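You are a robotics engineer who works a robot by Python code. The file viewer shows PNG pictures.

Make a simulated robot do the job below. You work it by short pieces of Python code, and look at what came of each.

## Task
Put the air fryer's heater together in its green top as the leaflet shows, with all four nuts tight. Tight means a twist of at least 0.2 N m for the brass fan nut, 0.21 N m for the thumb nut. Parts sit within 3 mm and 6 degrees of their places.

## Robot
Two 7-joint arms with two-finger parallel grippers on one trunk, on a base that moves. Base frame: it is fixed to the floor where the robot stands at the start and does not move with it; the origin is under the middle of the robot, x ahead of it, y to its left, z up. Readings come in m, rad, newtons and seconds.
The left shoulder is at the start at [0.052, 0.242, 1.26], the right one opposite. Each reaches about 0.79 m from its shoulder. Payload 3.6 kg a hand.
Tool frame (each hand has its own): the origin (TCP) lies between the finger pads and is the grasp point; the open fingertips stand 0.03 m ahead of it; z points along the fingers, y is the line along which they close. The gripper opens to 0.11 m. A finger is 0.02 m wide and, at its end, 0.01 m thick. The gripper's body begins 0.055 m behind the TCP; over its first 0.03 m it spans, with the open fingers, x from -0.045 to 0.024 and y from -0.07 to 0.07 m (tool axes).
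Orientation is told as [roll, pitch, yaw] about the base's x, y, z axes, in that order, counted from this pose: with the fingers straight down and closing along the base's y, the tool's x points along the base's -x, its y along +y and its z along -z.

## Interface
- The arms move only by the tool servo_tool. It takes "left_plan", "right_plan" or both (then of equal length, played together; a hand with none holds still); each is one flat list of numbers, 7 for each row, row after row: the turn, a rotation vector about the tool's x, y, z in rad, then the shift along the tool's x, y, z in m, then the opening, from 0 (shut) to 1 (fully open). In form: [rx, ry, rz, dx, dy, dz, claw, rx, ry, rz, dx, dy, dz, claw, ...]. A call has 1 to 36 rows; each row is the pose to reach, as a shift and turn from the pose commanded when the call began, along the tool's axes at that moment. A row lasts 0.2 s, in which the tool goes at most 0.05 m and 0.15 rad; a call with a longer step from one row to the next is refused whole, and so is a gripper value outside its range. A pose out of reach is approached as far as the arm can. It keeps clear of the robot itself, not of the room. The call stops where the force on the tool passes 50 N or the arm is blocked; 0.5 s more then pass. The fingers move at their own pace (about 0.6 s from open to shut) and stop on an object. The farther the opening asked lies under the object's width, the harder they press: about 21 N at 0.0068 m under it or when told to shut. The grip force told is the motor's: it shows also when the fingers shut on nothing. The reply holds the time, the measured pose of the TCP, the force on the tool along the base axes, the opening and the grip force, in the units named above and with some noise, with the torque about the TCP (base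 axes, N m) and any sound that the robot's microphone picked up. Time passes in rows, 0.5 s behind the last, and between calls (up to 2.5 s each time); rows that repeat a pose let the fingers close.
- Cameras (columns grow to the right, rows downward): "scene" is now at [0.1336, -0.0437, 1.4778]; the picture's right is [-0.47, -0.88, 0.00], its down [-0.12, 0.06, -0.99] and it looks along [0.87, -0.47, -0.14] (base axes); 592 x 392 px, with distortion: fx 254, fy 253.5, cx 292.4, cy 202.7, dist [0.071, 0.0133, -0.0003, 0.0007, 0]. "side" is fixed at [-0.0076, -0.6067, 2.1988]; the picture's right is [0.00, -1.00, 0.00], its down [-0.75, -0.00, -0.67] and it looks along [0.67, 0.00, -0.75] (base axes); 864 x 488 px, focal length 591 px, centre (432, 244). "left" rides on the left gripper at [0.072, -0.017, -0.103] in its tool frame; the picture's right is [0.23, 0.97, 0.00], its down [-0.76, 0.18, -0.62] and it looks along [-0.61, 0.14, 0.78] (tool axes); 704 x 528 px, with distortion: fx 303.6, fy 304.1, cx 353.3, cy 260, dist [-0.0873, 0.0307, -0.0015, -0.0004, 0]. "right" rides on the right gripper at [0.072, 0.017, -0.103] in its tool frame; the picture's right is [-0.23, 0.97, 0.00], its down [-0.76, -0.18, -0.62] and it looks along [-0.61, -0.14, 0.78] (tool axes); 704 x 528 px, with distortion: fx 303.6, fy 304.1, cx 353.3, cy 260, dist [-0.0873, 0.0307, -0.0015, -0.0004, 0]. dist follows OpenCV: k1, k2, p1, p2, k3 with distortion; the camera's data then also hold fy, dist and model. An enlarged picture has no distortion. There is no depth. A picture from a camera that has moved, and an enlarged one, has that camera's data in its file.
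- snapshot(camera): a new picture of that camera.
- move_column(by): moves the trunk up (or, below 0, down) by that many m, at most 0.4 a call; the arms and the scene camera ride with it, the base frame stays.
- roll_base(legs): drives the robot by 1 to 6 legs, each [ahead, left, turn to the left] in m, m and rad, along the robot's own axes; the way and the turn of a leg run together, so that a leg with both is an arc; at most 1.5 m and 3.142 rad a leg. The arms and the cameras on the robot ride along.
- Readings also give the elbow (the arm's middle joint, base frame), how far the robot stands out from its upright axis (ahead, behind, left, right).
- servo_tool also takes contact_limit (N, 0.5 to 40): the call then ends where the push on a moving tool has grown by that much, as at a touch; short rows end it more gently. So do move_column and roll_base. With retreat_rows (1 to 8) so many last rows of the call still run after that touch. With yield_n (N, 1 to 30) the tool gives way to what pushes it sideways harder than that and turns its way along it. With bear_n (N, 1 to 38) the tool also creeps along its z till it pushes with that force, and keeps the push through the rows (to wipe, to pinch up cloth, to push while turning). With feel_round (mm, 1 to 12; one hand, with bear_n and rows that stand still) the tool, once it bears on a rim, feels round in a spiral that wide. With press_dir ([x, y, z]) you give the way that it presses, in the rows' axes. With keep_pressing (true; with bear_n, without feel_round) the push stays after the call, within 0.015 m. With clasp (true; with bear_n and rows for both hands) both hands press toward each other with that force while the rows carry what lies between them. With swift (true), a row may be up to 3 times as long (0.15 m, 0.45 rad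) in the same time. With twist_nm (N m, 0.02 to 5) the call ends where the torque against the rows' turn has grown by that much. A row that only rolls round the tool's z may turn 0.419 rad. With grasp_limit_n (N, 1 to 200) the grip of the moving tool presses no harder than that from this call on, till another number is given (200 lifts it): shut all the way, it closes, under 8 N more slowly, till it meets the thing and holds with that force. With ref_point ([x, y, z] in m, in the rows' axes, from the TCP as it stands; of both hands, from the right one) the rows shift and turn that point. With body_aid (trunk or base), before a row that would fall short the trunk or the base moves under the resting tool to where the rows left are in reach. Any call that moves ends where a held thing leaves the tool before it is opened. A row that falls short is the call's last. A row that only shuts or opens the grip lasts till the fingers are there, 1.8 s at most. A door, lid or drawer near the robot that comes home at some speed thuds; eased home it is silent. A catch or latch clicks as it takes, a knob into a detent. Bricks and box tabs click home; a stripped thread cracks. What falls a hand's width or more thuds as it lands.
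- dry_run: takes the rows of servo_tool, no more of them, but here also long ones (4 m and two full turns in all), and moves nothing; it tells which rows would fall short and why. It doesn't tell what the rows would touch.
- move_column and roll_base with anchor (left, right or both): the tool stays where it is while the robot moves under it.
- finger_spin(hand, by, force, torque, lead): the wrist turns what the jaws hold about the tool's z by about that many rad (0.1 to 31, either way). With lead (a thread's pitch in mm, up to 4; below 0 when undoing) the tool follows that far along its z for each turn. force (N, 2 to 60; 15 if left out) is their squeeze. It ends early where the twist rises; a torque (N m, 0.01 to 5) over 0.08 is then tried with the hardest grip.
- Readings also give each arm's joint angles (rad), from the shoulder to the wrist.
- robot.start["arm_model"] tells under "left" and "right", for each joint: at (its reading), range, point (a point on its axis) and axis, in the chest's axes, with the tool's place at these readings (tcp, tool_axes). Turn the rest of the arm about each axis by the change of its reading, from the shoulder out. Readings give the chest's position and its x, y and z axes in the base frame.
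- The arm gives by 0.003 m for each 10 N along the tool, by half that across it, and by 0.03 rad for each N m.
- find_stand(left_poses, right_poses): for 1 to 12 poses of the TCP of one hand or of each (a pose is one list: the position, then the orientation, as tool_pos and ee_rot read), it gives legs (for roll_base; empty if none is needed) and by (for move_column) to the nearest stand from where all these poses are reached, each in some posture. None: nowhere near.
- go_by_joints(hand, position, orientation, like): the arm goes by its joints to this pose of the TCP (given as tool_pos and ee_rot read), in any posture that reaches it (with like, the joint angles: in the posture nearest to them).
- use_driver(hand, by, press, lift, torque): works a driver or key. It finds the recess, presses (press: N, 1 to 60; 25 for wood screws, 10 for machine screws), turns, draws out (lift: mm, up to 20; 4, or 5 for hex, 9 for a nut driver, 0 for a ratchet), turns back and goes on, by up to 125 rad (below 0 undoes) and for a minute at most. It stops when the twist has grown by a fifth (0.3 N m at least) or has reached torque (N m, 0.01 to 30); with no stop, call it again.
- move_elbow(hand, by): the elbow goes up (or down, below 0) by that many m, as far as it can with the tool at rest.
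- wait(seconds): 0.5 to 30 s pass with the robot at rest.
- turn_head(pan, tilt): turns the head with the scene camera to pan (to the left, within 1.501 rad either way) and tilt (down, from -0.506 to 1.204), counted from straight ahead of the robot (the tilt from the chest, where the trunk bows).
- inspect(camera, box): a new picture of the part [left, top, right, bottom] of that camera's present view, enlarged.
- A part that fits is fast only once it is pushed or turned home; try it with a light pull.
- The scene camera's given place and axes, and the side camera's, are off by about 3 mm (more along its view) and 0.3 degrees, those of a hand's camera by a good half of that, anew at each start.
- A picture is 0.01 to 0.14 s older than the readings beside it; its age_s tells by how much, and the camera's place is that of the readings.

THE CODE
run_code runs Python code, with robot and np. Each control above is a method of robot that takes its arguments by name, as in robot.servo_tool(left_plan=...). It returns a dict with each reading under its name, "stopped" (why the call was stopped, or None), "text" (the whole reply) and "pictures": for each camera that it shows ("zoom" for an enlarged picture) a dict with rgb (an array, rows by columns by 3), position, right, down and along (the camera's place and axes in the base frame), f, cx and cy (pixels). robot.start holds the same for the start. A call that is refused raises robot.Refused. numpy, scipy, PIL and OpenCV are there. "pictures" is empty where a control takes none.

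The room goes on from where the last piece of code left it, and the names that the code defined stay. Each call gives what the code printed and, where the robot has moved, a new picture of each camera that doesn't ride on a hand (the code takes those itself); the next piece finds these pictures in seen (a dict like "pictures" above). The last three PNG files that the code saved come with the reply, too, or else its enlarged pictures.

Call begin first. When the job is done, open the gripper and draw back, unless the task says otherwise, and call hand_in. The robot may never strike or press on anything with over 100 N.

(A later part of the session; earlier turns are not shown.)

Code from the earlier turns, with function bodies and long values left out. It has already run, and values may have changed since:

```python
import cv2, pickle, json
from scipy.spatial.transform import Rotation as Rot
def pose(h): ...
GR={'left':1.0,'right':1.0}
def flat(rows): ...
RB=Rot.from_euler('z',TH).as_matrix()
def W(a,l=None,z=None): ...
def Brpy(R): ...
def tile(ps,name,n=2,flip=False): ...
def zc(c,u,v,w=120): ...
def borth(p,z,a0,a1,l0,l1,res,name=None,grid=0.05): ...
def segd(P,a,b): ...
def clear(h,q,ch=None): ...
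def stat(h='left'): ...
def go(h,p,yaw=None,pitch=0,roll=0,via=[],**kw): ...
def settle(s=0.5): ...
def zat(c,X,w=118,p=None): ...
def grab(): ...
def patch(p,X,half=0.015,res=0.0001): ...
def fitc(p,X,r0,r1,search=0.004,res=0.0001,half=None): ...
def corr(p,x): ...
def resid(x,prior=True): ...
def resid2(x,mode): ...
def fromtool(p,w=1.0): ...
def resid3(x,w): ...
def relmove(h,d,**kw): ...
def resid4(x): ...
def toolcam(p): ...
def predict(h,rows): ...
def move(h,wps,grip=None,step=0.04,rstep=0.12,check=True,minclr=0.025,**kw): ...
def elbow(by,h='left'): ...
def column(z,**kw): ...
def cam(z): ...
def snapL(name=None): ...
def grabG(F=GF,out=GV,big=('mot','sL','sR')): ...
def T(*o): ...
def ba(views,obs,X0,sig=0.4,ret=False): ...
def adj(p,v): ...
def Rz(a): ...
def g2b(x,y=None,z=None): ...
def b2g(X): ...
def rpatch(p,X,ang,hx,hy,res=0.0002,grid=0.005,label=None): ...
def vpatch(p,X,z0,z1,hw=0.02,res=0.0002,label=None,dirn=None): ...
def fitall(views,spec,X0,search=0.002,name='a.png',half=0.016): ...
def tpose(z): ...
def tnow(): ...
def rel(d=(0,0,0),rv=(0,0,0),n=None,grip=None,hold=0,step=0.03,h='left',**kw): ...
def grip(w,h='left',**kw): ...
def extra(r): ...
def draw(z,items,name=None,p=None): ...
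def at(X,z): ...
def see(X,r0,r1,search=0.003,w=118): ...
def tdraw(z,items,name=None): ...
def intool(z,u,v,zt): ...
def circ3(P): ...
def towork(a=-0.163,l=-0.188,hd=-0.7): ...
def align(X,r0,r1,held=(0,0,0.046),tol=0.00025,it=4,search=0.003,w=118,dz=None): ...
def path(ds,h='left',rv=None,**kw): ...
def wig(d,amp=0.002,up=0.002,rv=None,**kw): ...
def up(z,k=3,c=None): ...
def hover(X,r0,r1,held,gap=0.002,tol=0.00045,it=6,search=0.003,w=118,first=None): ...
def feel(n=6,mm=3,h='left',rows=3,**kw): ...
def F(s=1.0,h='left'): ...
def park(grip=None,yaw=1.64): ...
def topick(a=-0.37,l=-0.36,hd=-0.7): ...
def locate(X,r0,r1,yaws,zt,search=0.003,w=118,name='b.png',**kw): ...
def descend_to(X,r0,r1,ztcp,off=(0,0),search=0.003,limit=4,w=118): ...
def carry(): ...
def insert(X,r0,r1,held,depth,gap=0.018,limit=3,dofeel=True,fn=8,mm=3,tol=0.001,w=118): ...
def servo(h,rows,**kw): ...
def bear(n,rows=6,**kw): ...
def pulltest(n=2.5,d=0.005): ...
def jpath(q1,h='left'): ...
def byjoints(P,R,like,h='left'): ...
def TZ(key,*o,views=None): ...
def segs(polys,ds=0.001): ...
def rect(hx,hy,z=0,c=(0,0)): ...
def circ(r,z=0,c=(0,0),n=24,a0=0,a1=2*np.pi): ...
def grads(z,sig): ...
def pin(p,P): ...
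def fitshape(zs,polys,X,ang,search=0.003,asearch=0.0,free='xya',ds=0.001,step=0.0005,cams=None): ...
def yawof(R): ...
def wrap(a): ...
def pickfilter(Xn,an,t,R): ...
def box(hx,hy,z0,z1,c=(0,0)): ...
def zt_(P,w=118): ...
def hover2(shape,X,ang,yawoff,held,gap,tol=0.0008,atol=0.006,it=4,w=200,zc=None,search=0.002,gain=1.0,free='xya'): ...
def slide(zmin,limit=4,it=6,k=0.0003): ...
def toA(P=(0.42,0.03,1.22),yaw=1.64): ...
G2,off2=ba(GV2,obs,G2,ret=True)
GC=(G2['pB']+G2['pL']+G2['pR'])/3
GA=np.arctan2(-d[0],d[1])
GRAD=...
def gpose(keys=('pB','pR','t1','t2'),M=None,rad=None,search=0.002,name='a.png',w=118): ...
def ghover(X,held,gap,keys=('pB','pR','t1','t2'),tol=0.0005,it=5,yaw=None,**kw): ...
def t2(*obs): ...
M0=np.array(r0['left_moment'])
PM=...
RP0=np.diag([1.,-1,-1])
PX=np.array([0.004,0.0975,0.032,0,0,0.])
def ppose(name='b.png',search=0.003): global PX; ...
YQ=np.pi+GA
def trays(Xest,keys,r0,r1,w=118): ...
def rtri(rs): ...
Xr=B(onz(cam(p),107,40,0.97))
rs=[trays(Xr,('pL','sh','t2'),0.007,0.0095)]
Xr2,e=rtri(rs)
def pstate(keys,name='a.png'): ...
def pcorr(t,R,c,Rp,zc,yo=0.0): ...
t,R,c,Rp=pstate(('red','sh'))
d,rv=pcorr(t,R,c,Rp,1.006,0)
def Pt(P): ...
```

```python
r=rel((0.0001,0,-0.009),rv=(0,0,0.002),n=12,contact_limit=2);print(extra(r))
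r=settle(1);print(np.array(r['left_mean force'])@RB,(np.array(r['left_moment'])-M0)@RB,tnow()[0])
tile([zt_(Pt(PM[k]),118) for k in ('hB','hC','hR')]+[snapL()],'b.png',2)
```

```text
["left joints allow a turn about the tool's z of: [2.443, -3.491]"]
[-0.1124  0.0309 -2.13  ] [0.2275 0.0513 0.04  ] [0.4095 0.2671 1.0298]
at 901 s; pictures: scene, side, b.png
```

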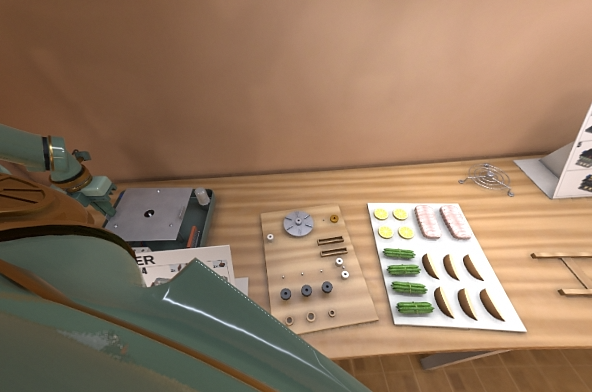

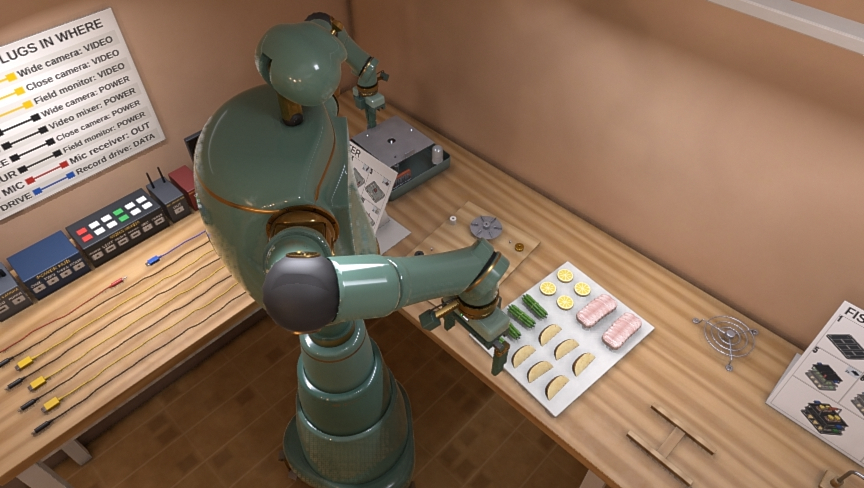

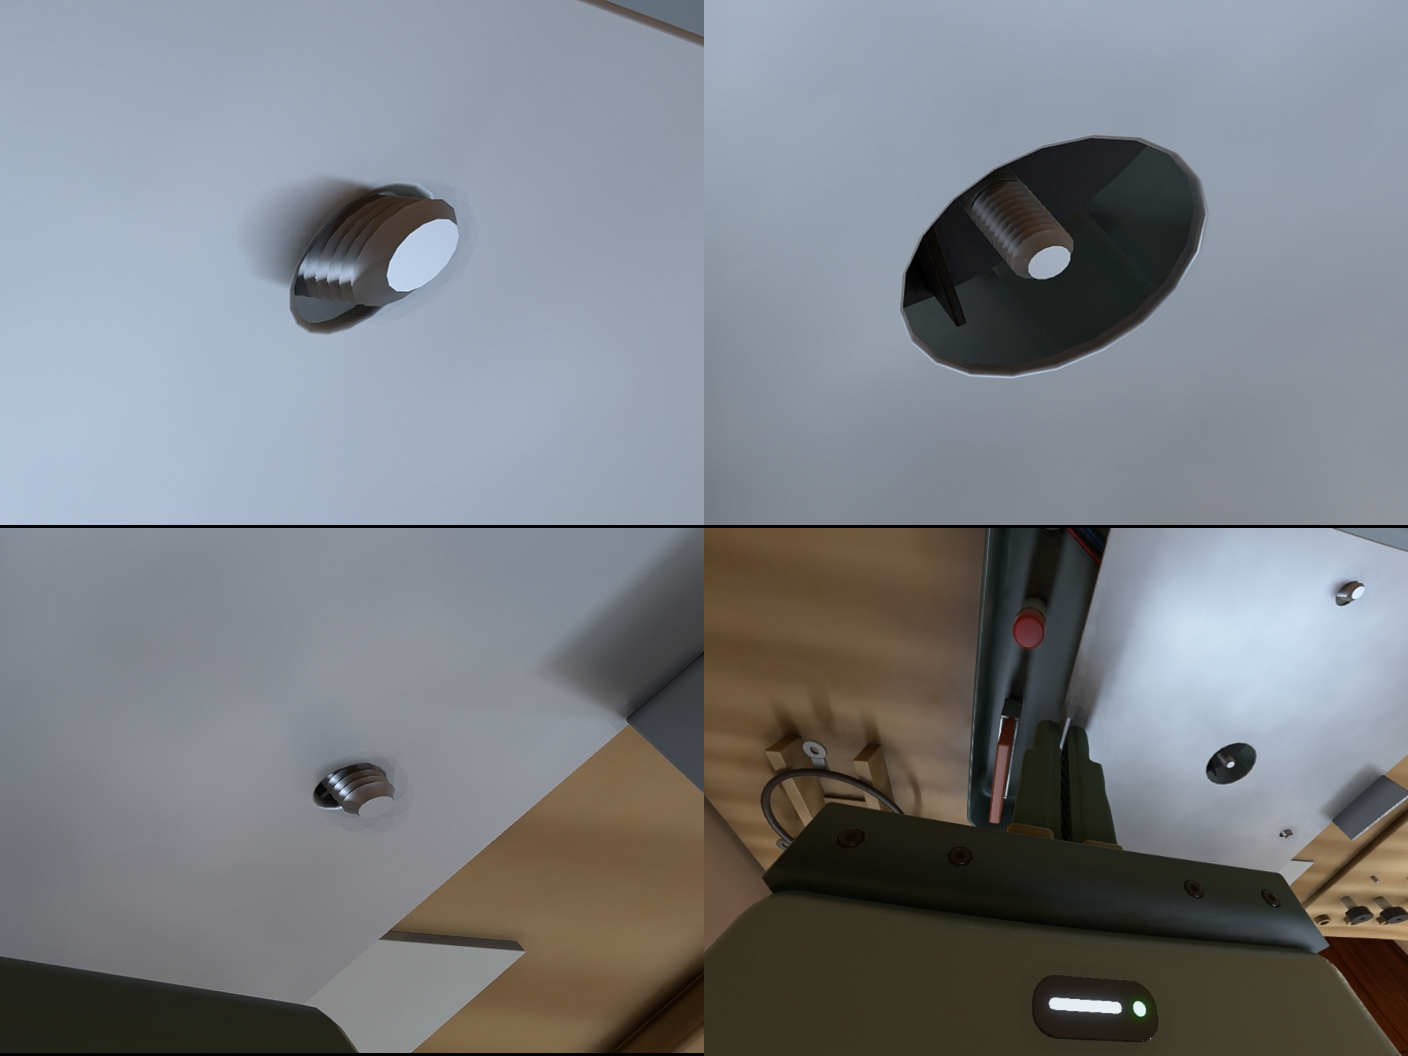

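```python
def drel(d,n=6):
    R=RB.T@pose('left')[1];d=R.T@np.array(d,float);t=robot.dry_run(left_plan=flat([[0,0,0,*(d*i/n),GR['left']] for i in range(1,n+1)]))['text']
    assert 'every row is in reach' in t,t
drel((0,0,-0.04))
r=rel((0,0,-0.018),n=15,contact_limit=2.5);print(extra(r));print(F(),tnow()[0])
if not r['stopped']:
    r=rel((0,0,-0.019),n=19,contact_limit=2.5);print(extra(r))
r=settle(1);print(np.array(r['left_mean force'])@RB,(np.array(r['left_moment'])-M0)@RB,tnow()[0]);stat()
tile([zt_(Pt(PM[k]),160) for k in ('hB','hC','hR')]+[snapL()],'b.png',2)
```

```text
["left joints allow a turn about the tool's z of: [2.443, -3.665]"]
[ 0.2062  0.0447 -2.1   ] [0.4096 0.2667 1.011 ]
STOPPED: stopped in row 15 (left hand): the force on the tool changed by as much as was asked; the commanded pose now l
["left joints allow a turn about the tool's z of: [2.269, -3.665]", "stopped in row 15 (left hand): the force on the tool changed by as much as was asked; the commanded pose now lies on the row's line, as far along as the tool got"]
[ 0.0365  0.0487 -1.27  ] [0.2203 0.0444 0.02  ] [0.4098 0.2668 0.9985]
left B [0.4093 0.2663 0.9991] rpy [ 0.025 -0.001  3.052] F [ 0.9  0.  -1.3] w 0.0015 gf 21.2 q [ 0.71  1.47 -1.92  0.94 -0.77  0.76 -0.64] clr [0.177 0.129 0.125 0.265] chz 1.4567
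at 910 s; pictures: scene, side, b.png
```

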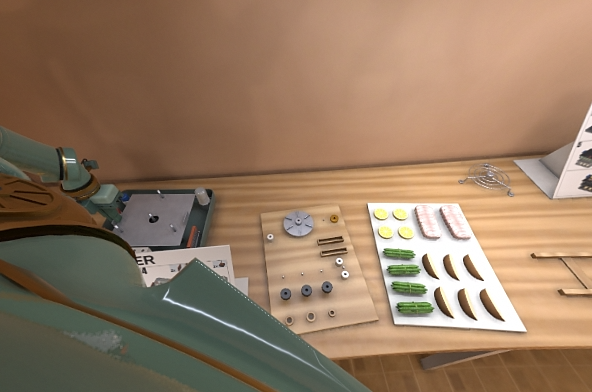

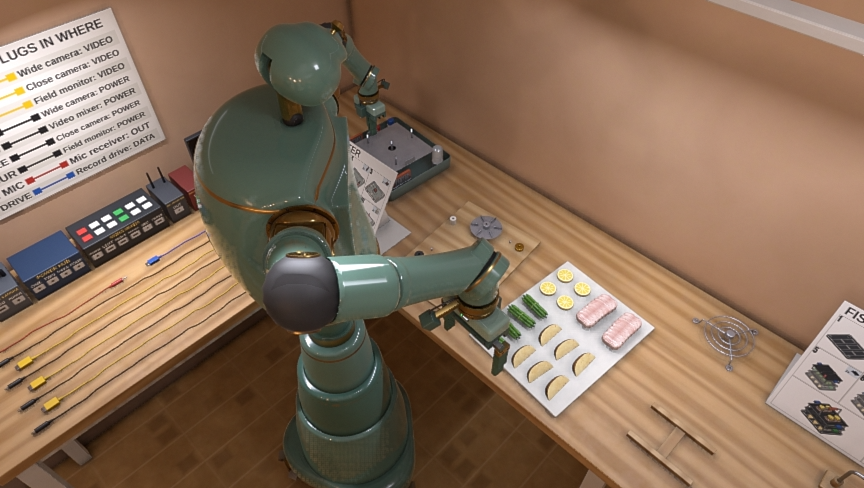

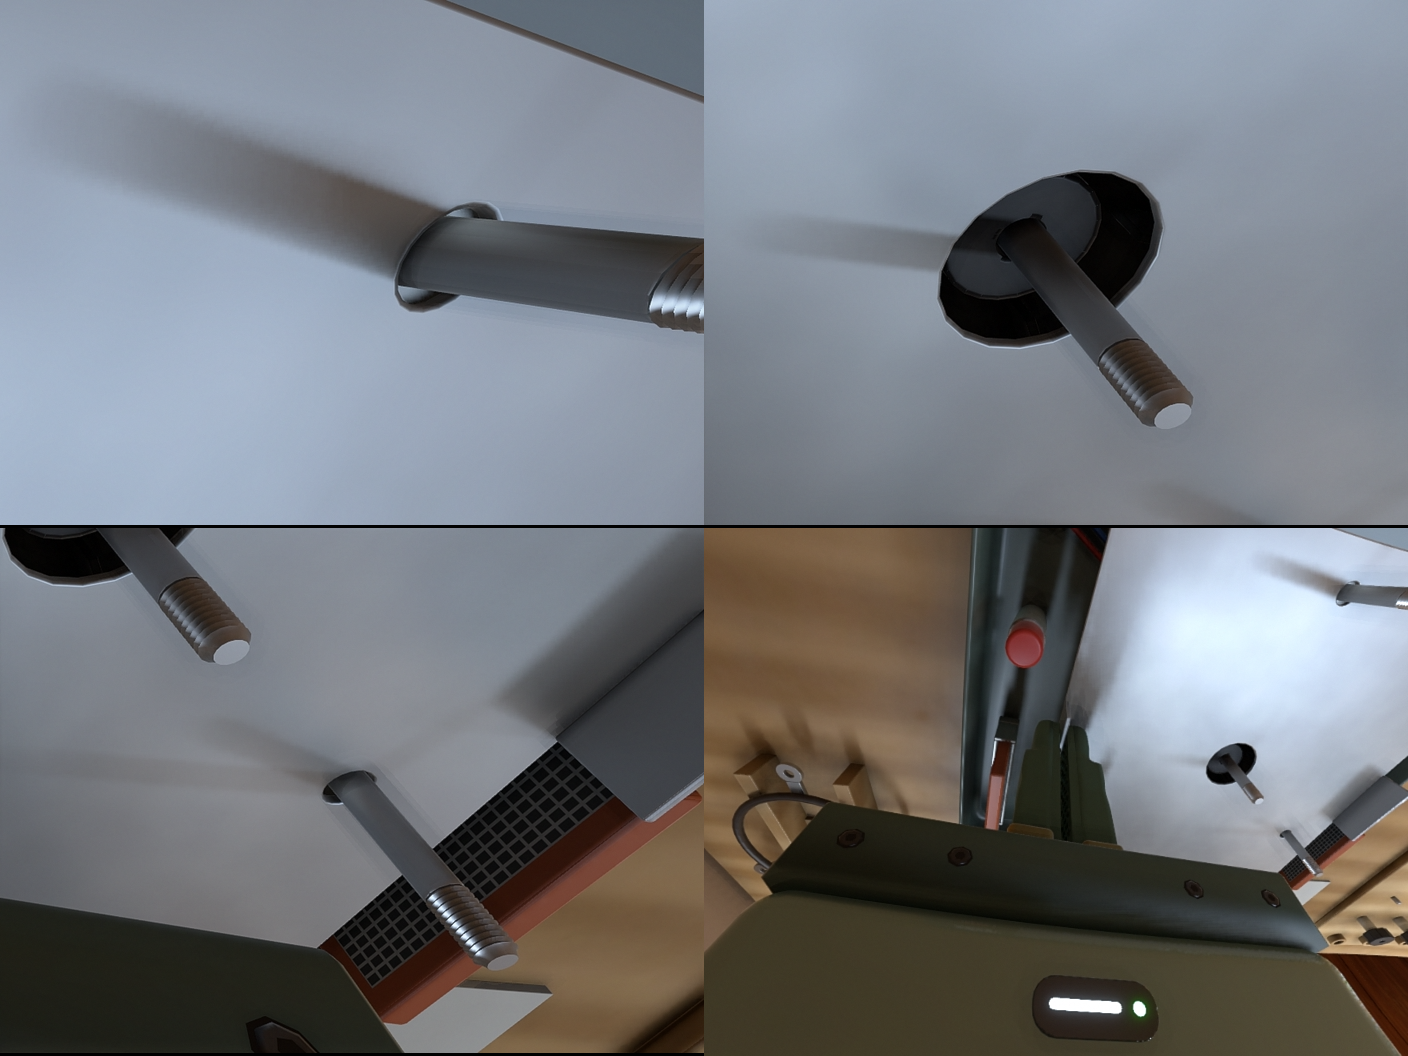

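```python
rel((0,0,0),rv=(0.01,0,0),n=2);r=settle(1);print(np.array(r['left_mean force'])@RB,(np.array(r['left_moment'])-M0)@RB)
grip(0.009);settle(0.5)
rel((0,0,0.025),n=5,contact_limit=3);rel((0,0,0.05));stat()
go('left',at(G2['sh'],1.10)+[0,0.04,0],YQ,grip=0.6);settle()
p=snapL();tile([p,zat('side',G2['sh'],140)],'b.png',2)
t,R=gpose(('pL','pR','sh','pB'))
```

```text
[ 0.218   0.2495 -0.96  ] [ 0.1332 -0.0526 -0.02  ]
left B [0.409  0.2674 1.0743] rpy [0.017 0.004 3.051] F [0.2 0.3 0.2] w 0.0091 gf 0.1 q [ 0.81  1.71 -1.77  1.2  -1.18  0.88 -0.43] clr [0.227 0.165 0.139 0.269] chz 1.4567
gpose res [ 0.5  0.   0.4  0.5 -3.3 -0.6  0.1  0.1] dx [ 0.08 -0.41 -0.06 -0.28  0.1   0.25]
at 917 s; pictures: scene, side, b.png, a.png
```

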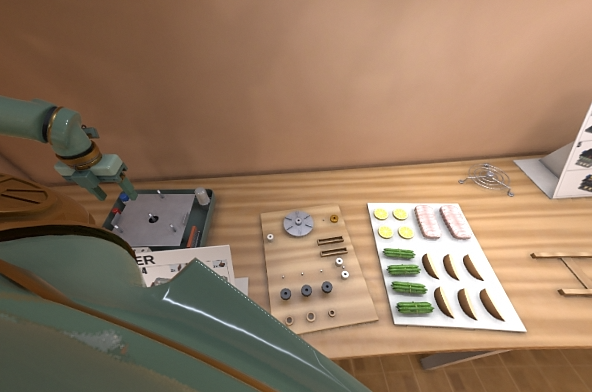

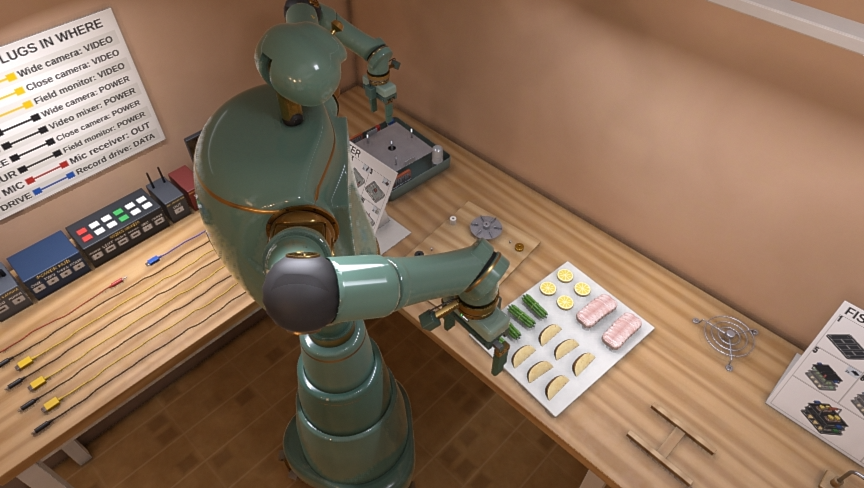

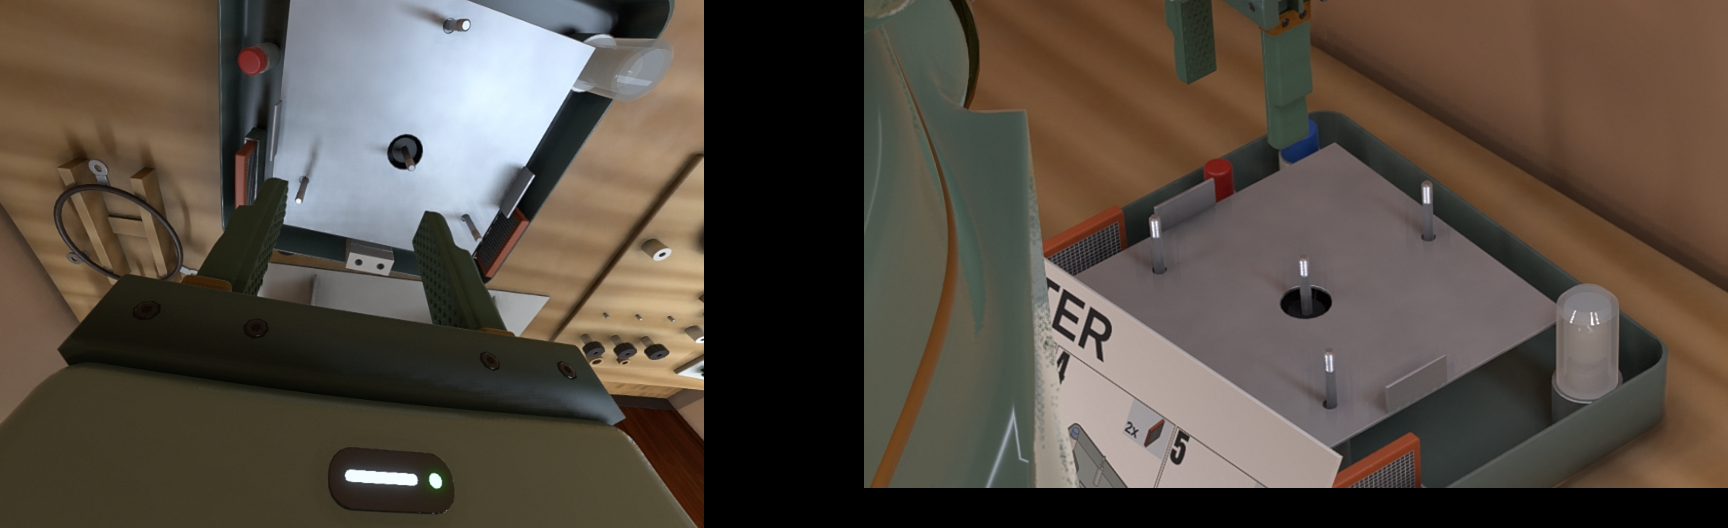

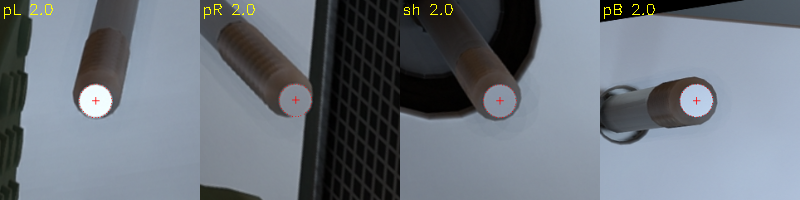

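```python
FG={'pB':G2['pB'],'pL':G2['pL'],'pR':G2['pR'],'sh':G2['sh'],'t1':G2['t1'],'t2':G2['t2'],'hC':at(GC,0.966),'tabL':g2b(-0.005,0.0975,0.983),'tabR':g2b(-0.005,-0.0975,0.983)}
V7=[];grabG(FG,V7,big=('tabL','tabR'))
for P,yaw in [((0.39,0.17,1.10),2.3),((0.40,0.13,1.10),1.5),((0.41,0.17,1.10),0.7)]:
    go('left',P,yaw);grabG(FG,V7,big=('tabL','tabR'))
spec={k:(k,*GRAD[k]) for k in ('pB','pL','pR','sh','t1','t2')};spec['hC']=('hC',0.013,0.0148)
P7,vv=fitall(V7,spec,FG,search=0.002)
for k in P7: print(k,P7[k],((P7[k]-FG[k])*1000).round(1))
tabm=[[(-0.0195,-0.00075,0),(0.0195,-0.00075,0),(0.0195,0.00075,0),(-0.0195,0.00075,0),(-0.0195,-0.00075,0)],[(-0.0195,0,0),(-0.0195,0,-0.016)],[(0.0195,0,0),(0.0195,0,-0.016)]]
vis=[]
for k in ('tabL','tabR'):
    ii=[i for i in range(len(V7)) if k in V7[i]]
    X,an,vs=fitshape([V7[i][k] for i in ii],tabm,FG[k],GA,search=0.001,free='xyza',cams=[adj(V7[i][k],vv[i]) for i in ii]);print(k,b2g(X),an-GA);vis+=vs[:2]
tile(vis,'b.png',2);stat()
```

```text
['full', 'pB', 'pL', 'pR', 'sh', 't1', 't2', 'hC', 'tabL', 'tabR']
['full', 'pL', 'pR', 'sh', 't1', 't2', 'hC', 'tabL', 'tabR']
['full', 'pB', 'pL', 'pR', 'sh', 't1', 't2', 'hC', 'tabL', 'tabR']
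['full', 'pB', 'pL', 'sh', 't1', 't2', 'hC', 'tabL']
ba rms 0.49 bad []
pB [0.4896 0.1609 1.0013] [ 0.3 -0.1  0.1]
pL [0.3685 0.2449 1.001 ] [-0.2  0.3 -0.5]
pR [0.3563 0.0981 1.0012] [-0.1 -0.2 -0.3]
sh [0.4043 0.1677 0.9962] [ 0.1 -0.5 -0.1]
t1 [0.2952 0.1661 0.975 ] [-0.3  0.1 -0.3]
t2 [0.2971 0.1879 0.9751] [-0.3  0.1 -0.2]
hC [0.4045 0.1683 0.9647] [-0.3  0.4 -1.3]
tabL [-0.004   0.0995  0.9827] -0.005529885866937312
tabR [-0.0053 -0.0985  0.9829] -0.0026105782483372836
left B [0.4097 0.169  1.0992] rpy [-0.004  0.001  0.701] F [0.9 0.5 0.2] w 0.0653 gf 0.0 q [ 0.7   1.75 -1.47  1.53 -1.59  0.96 -2.3 ] clr [0.239 0.18  0.145 0.14 ] chz 1.4554
at 925 s; pictures: scene, side, a.png, b.png
```

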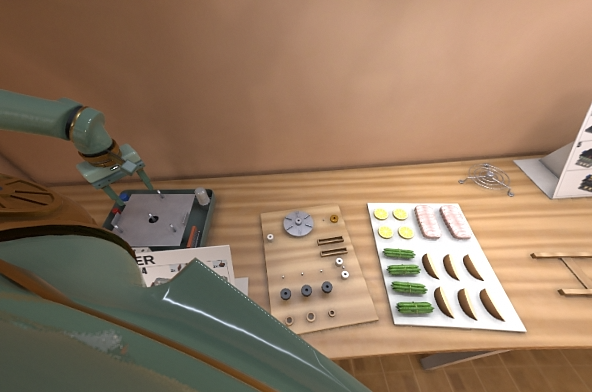

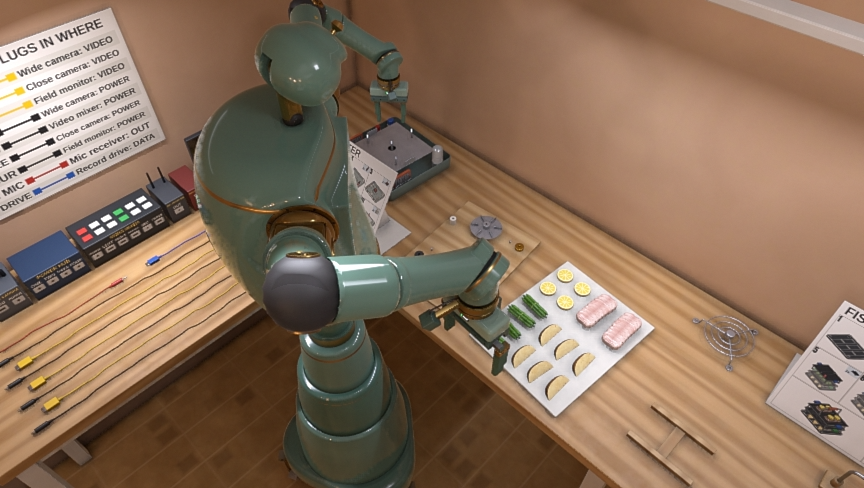

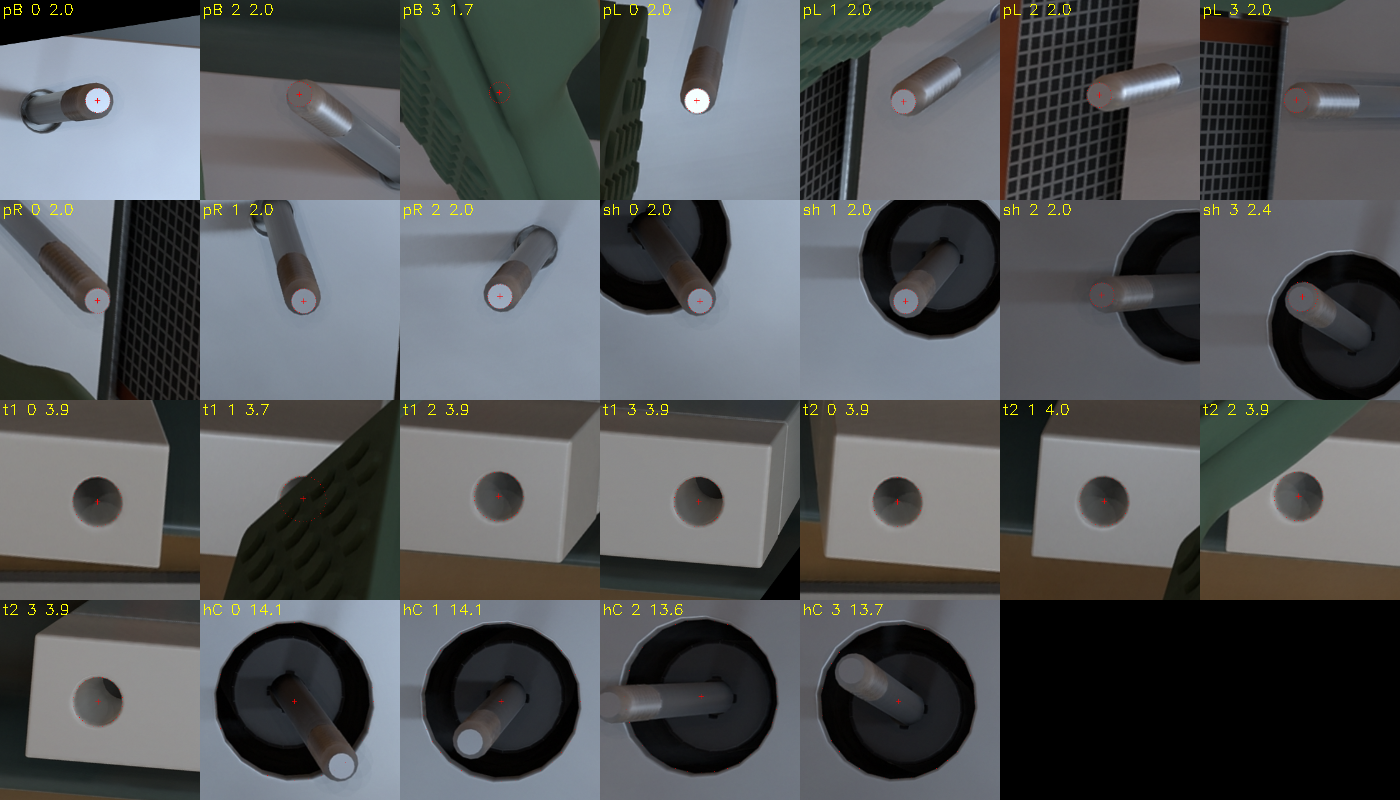

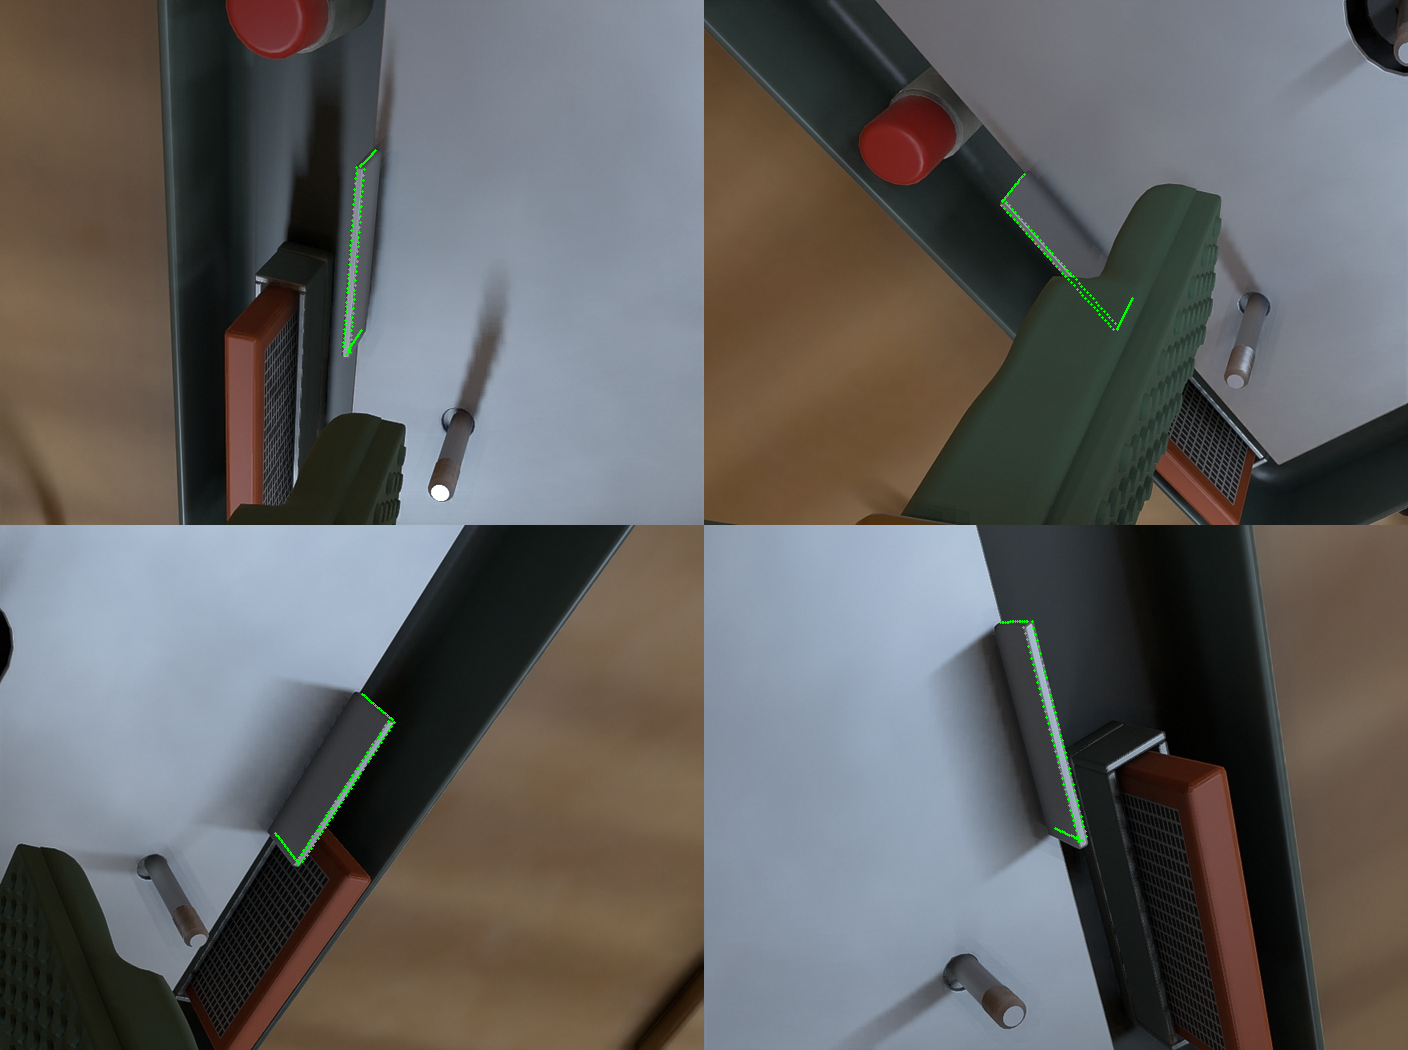

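```python
G2['sh']=P7['sh'].copy()
go('left',(0.40,0.08,1.20),1.64,grip=0.05/0.11);stat();toA()
GFN=np.array([0.3756,-0.2675,0.9385])
go('left',at(GFN,1.03),1.64,via=[(W(0.39,-0.22,1.17),None)]);stat()
c,r,t,R,v,z=see(GFN,0.009,0.0108,0.004);print(c,r)
z2=zat('left',GFN,260);tile([v,rpatch(cam(z2),at(c,0.932),0,0.055,0.055,res=0.00025,grid=0.01),z2],'a.png',3)
```

```text
left B [0.4011 0.0819 1.2001] rpy [ 0.    -0.002  1.64 ] F [ 0.3 -0.4  1.1] w 0.0505 gf 0.0 q [ 0.86  1.84 -1.23  1.85 -1.89  1.38 -1.16] clr [0.254 0.231 0.141 0.224] chz 1.4555
jpath min [0.3991 0.03   1.1966] max [0.42   0.0833 1.22  ] clr [0.1959 0.1959 0.1399 0.2243]
None
left B [0.419  0.0305 1.2215] rpy [0.003 0.    1.642] F [ 0.4 -1.7  0.2] w 0.0505 gf 0.0 q [ 1.83  1.7  -1.93  1.82 -2.17  1.77 -1.21] clr [0.209 0.209 0.163 0.253] chz 1.4557
left B [ 0.3773 -0.2664  1.0251] rpy [ 0.002 -0.007  1.642] F [0.2 0.2 0.1] w 0.0505 gf 0.0 q [ 1.3   0.72 -1.93  1.38 -2.02  1.18 -0.4 ] clr [0.169 0.152 0.158 0.275] chz 1.4553
[ 0.3759 -0.2662  0.9385] 0.010274769453225741
at 932 s; pictures: scene, side
```

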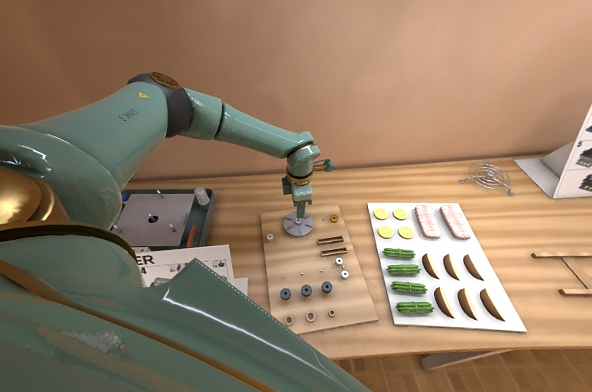

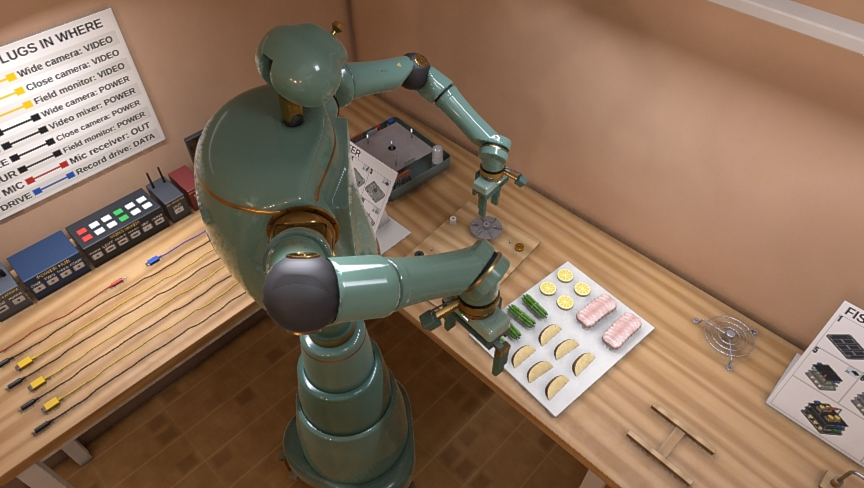

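View /workdir/runs/start0/a.png

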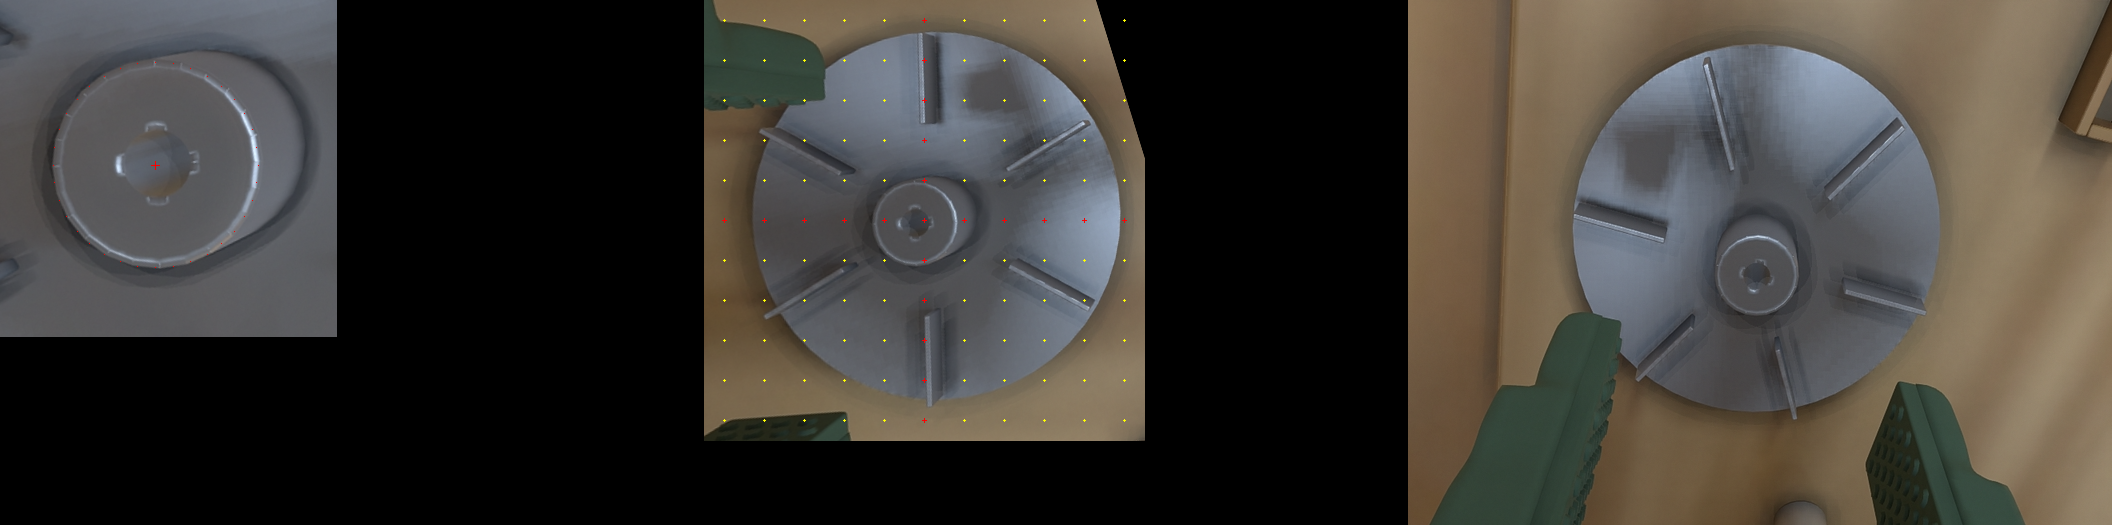

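```python
GFN=c.copy()
go('left',at(GFN,0.99),1.067,grip=0.028/0.11)
c,t,R,v,z=descend_to(GFN,0.0095,0.0108,0.9585)
tile([z,zat('left',GFN,220)],'b.png',2);print(F())
```

```text
STOPPED: stopped in row 4 (left hand): the force on the tool changed by as much as was asked; the commanded pose now li
at grasp: in tool [ 1.51 -1.96 22.73] r 10.20 t [ 0.3763 -0.2658  0.9612]
[ 0.1516 -0.1733  0.46  ]
at 938 s; pictures: scene, side, b.png
```

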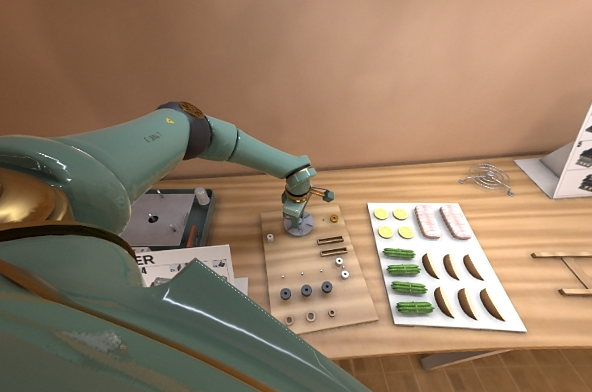

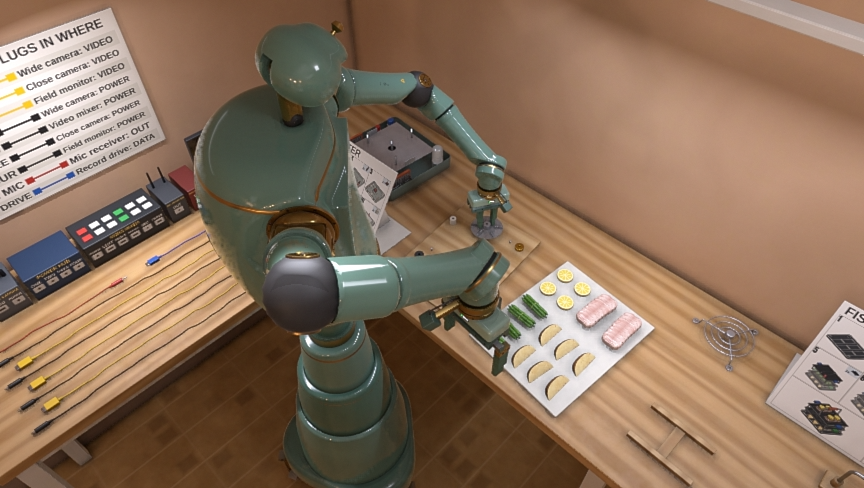

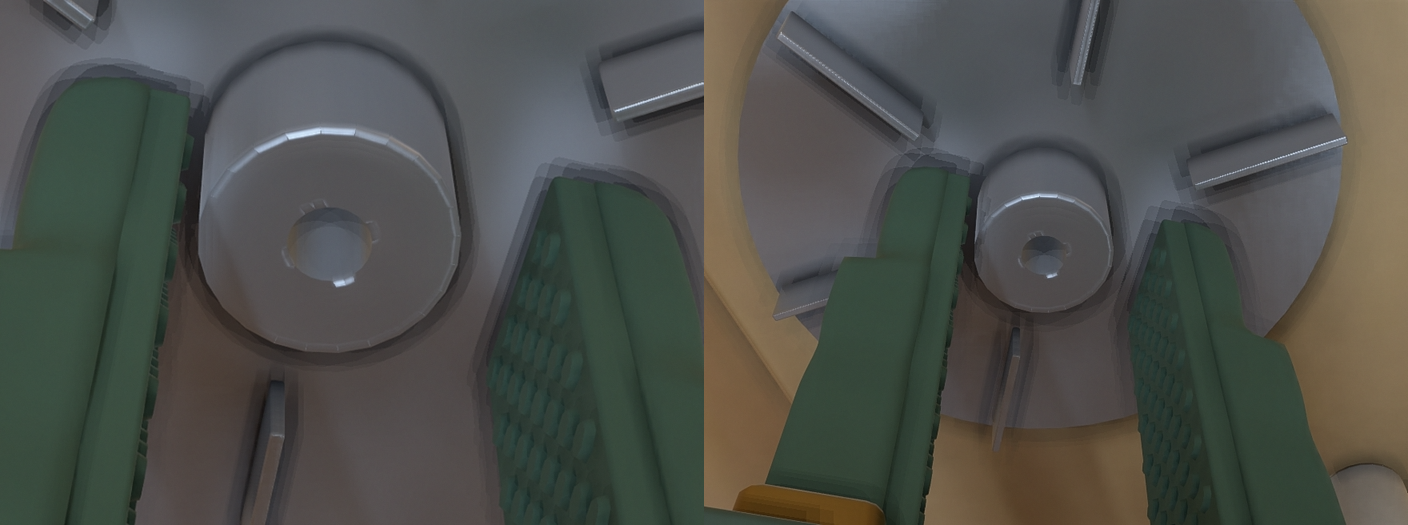

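```python
d=c-t
path([(0,0,0.003),(d[0],d[1],0.003)]);settle()
c,r,t,R,v,z=see(c,0.0095,0.0108);print(R.T@(c-t)*1000)
d=at(c,0.959)-t;r=rel(d,n=3,contact_limit=3);settle()
c,r,t,R,v,z=see(c,0.0095,0.0108);e=R.T@(c-t);print(e*1000,t,F())
if np.abs(e[:2]).max()<0.001:
    grip(0);settle();stat()
    c,r,t,R,v,z=see(c,0.0095,0.0108);hg=R.T@(c-t);print(hg*1000,r)
tile([z],'b.png',2)
```

```text
[-0.3692  0.2165 26.0953]
STOPPED: stopped in row 3 (left hand): the force on the tool changed by as much as was asked; the commanded pose now li
[ 0.0411 -0.3628 23.8361] [ 0.3756 -0.2674  0.9623] [-0.1092 -0.1318  0.37  ]
left B [ 0.3752 -0.2674  0.9627] rpy [-0.004  0.003  1.064] F [ 0.7 -0.6  1.8] w 0.0202 gf 21.3 q [ 1.18  0.61 -1.96  1.16 -1.94  1.02 -1.  ] clr [0.138 0.121 0.148 0.234] chz 1.4553
[ 0.4004  0.4918 24.004 ] 0.010392348934954469
at 943 s; pictures: scene, side, b.png
```

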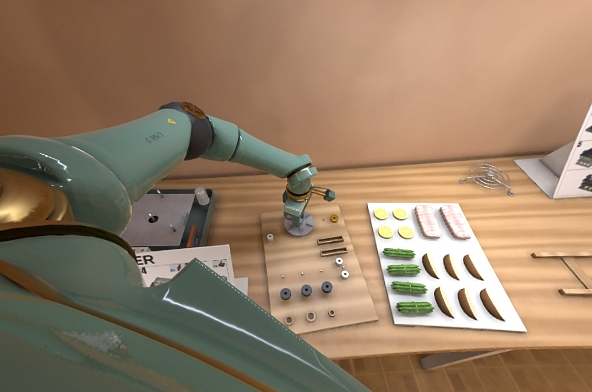

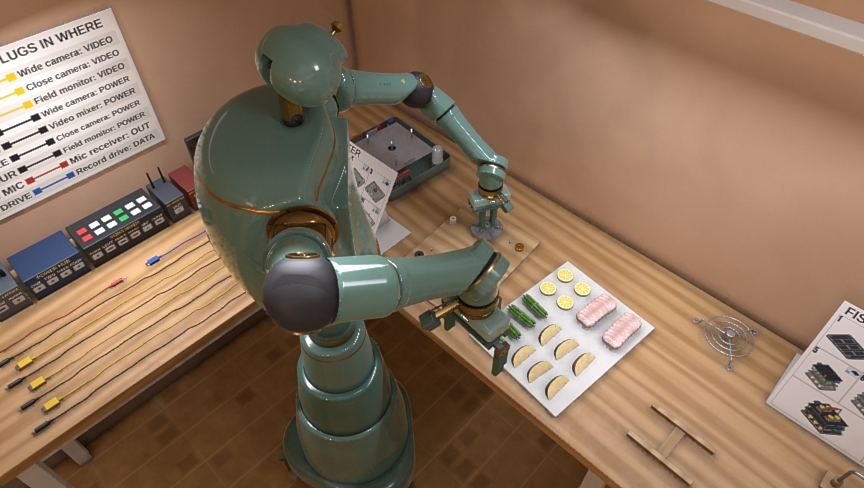

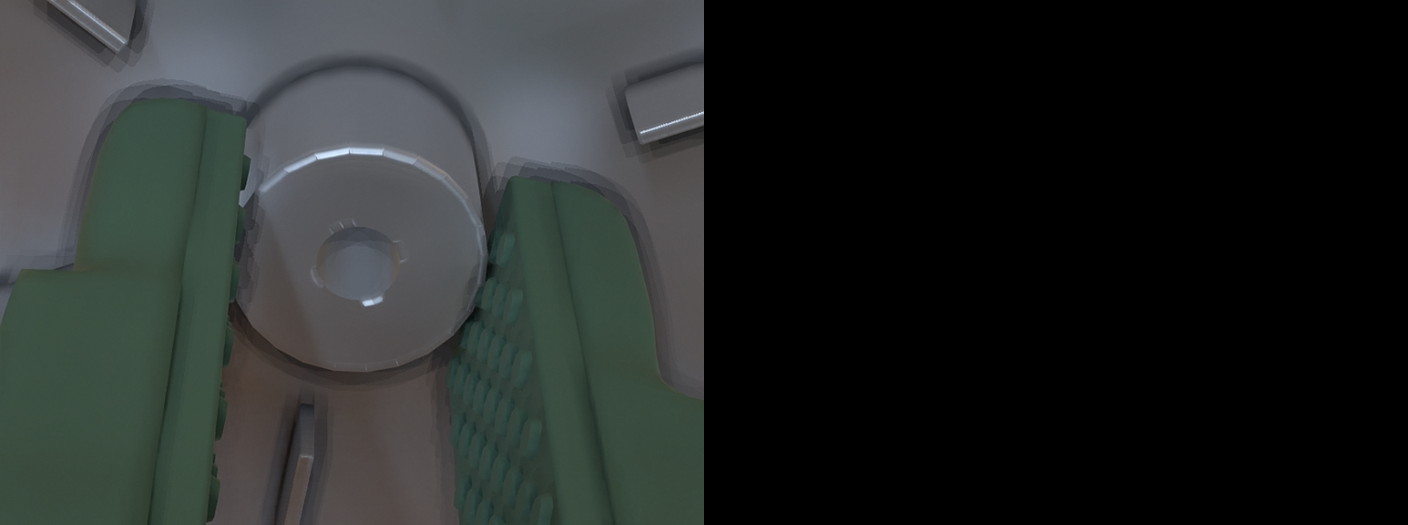

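```python
z0=z
r=rel((0,0,0.03),n=10,contact_limit=4);print(extra(r),F())
z=zt_(hg,118);t,R=tpose(z);c,r,v=fitc(cam(z),t+R@hg,0.0095,0.0108,0.002);print(R.T@(c-t)*1000,r)
c2,r2,v2=fitc(cam(z),t+R@hg,0.003,0.0038,0.002);print(R.T@(c2-t)*1000,r2)
zb=zt_(hg,260);Xd=t+R@(hg+[0,0,0.0145]);c3,r3,v3=fitc(cam(zb),Xd,0.046,0.051,0.002);print(R.T@(c3-t)*1000,r3)
tile([z0,z,cv2.resize(v3,(525,525)),zb],'b.png',2)
```

```text
["left joints allow a turn about the tool's z of: [2.094, -4.363]"] [-0.0897  0.094  -1.49  ]
[ 0.1505  0.6415 24.0023] 0.01014077949005173
[ 0.5363  0.585  24.0042] 0.0034337778887312057
[ 0.6317  0.1903 38.5064] 0.0481556355804333
at 947 s; pictures: scene, side, b.png
```

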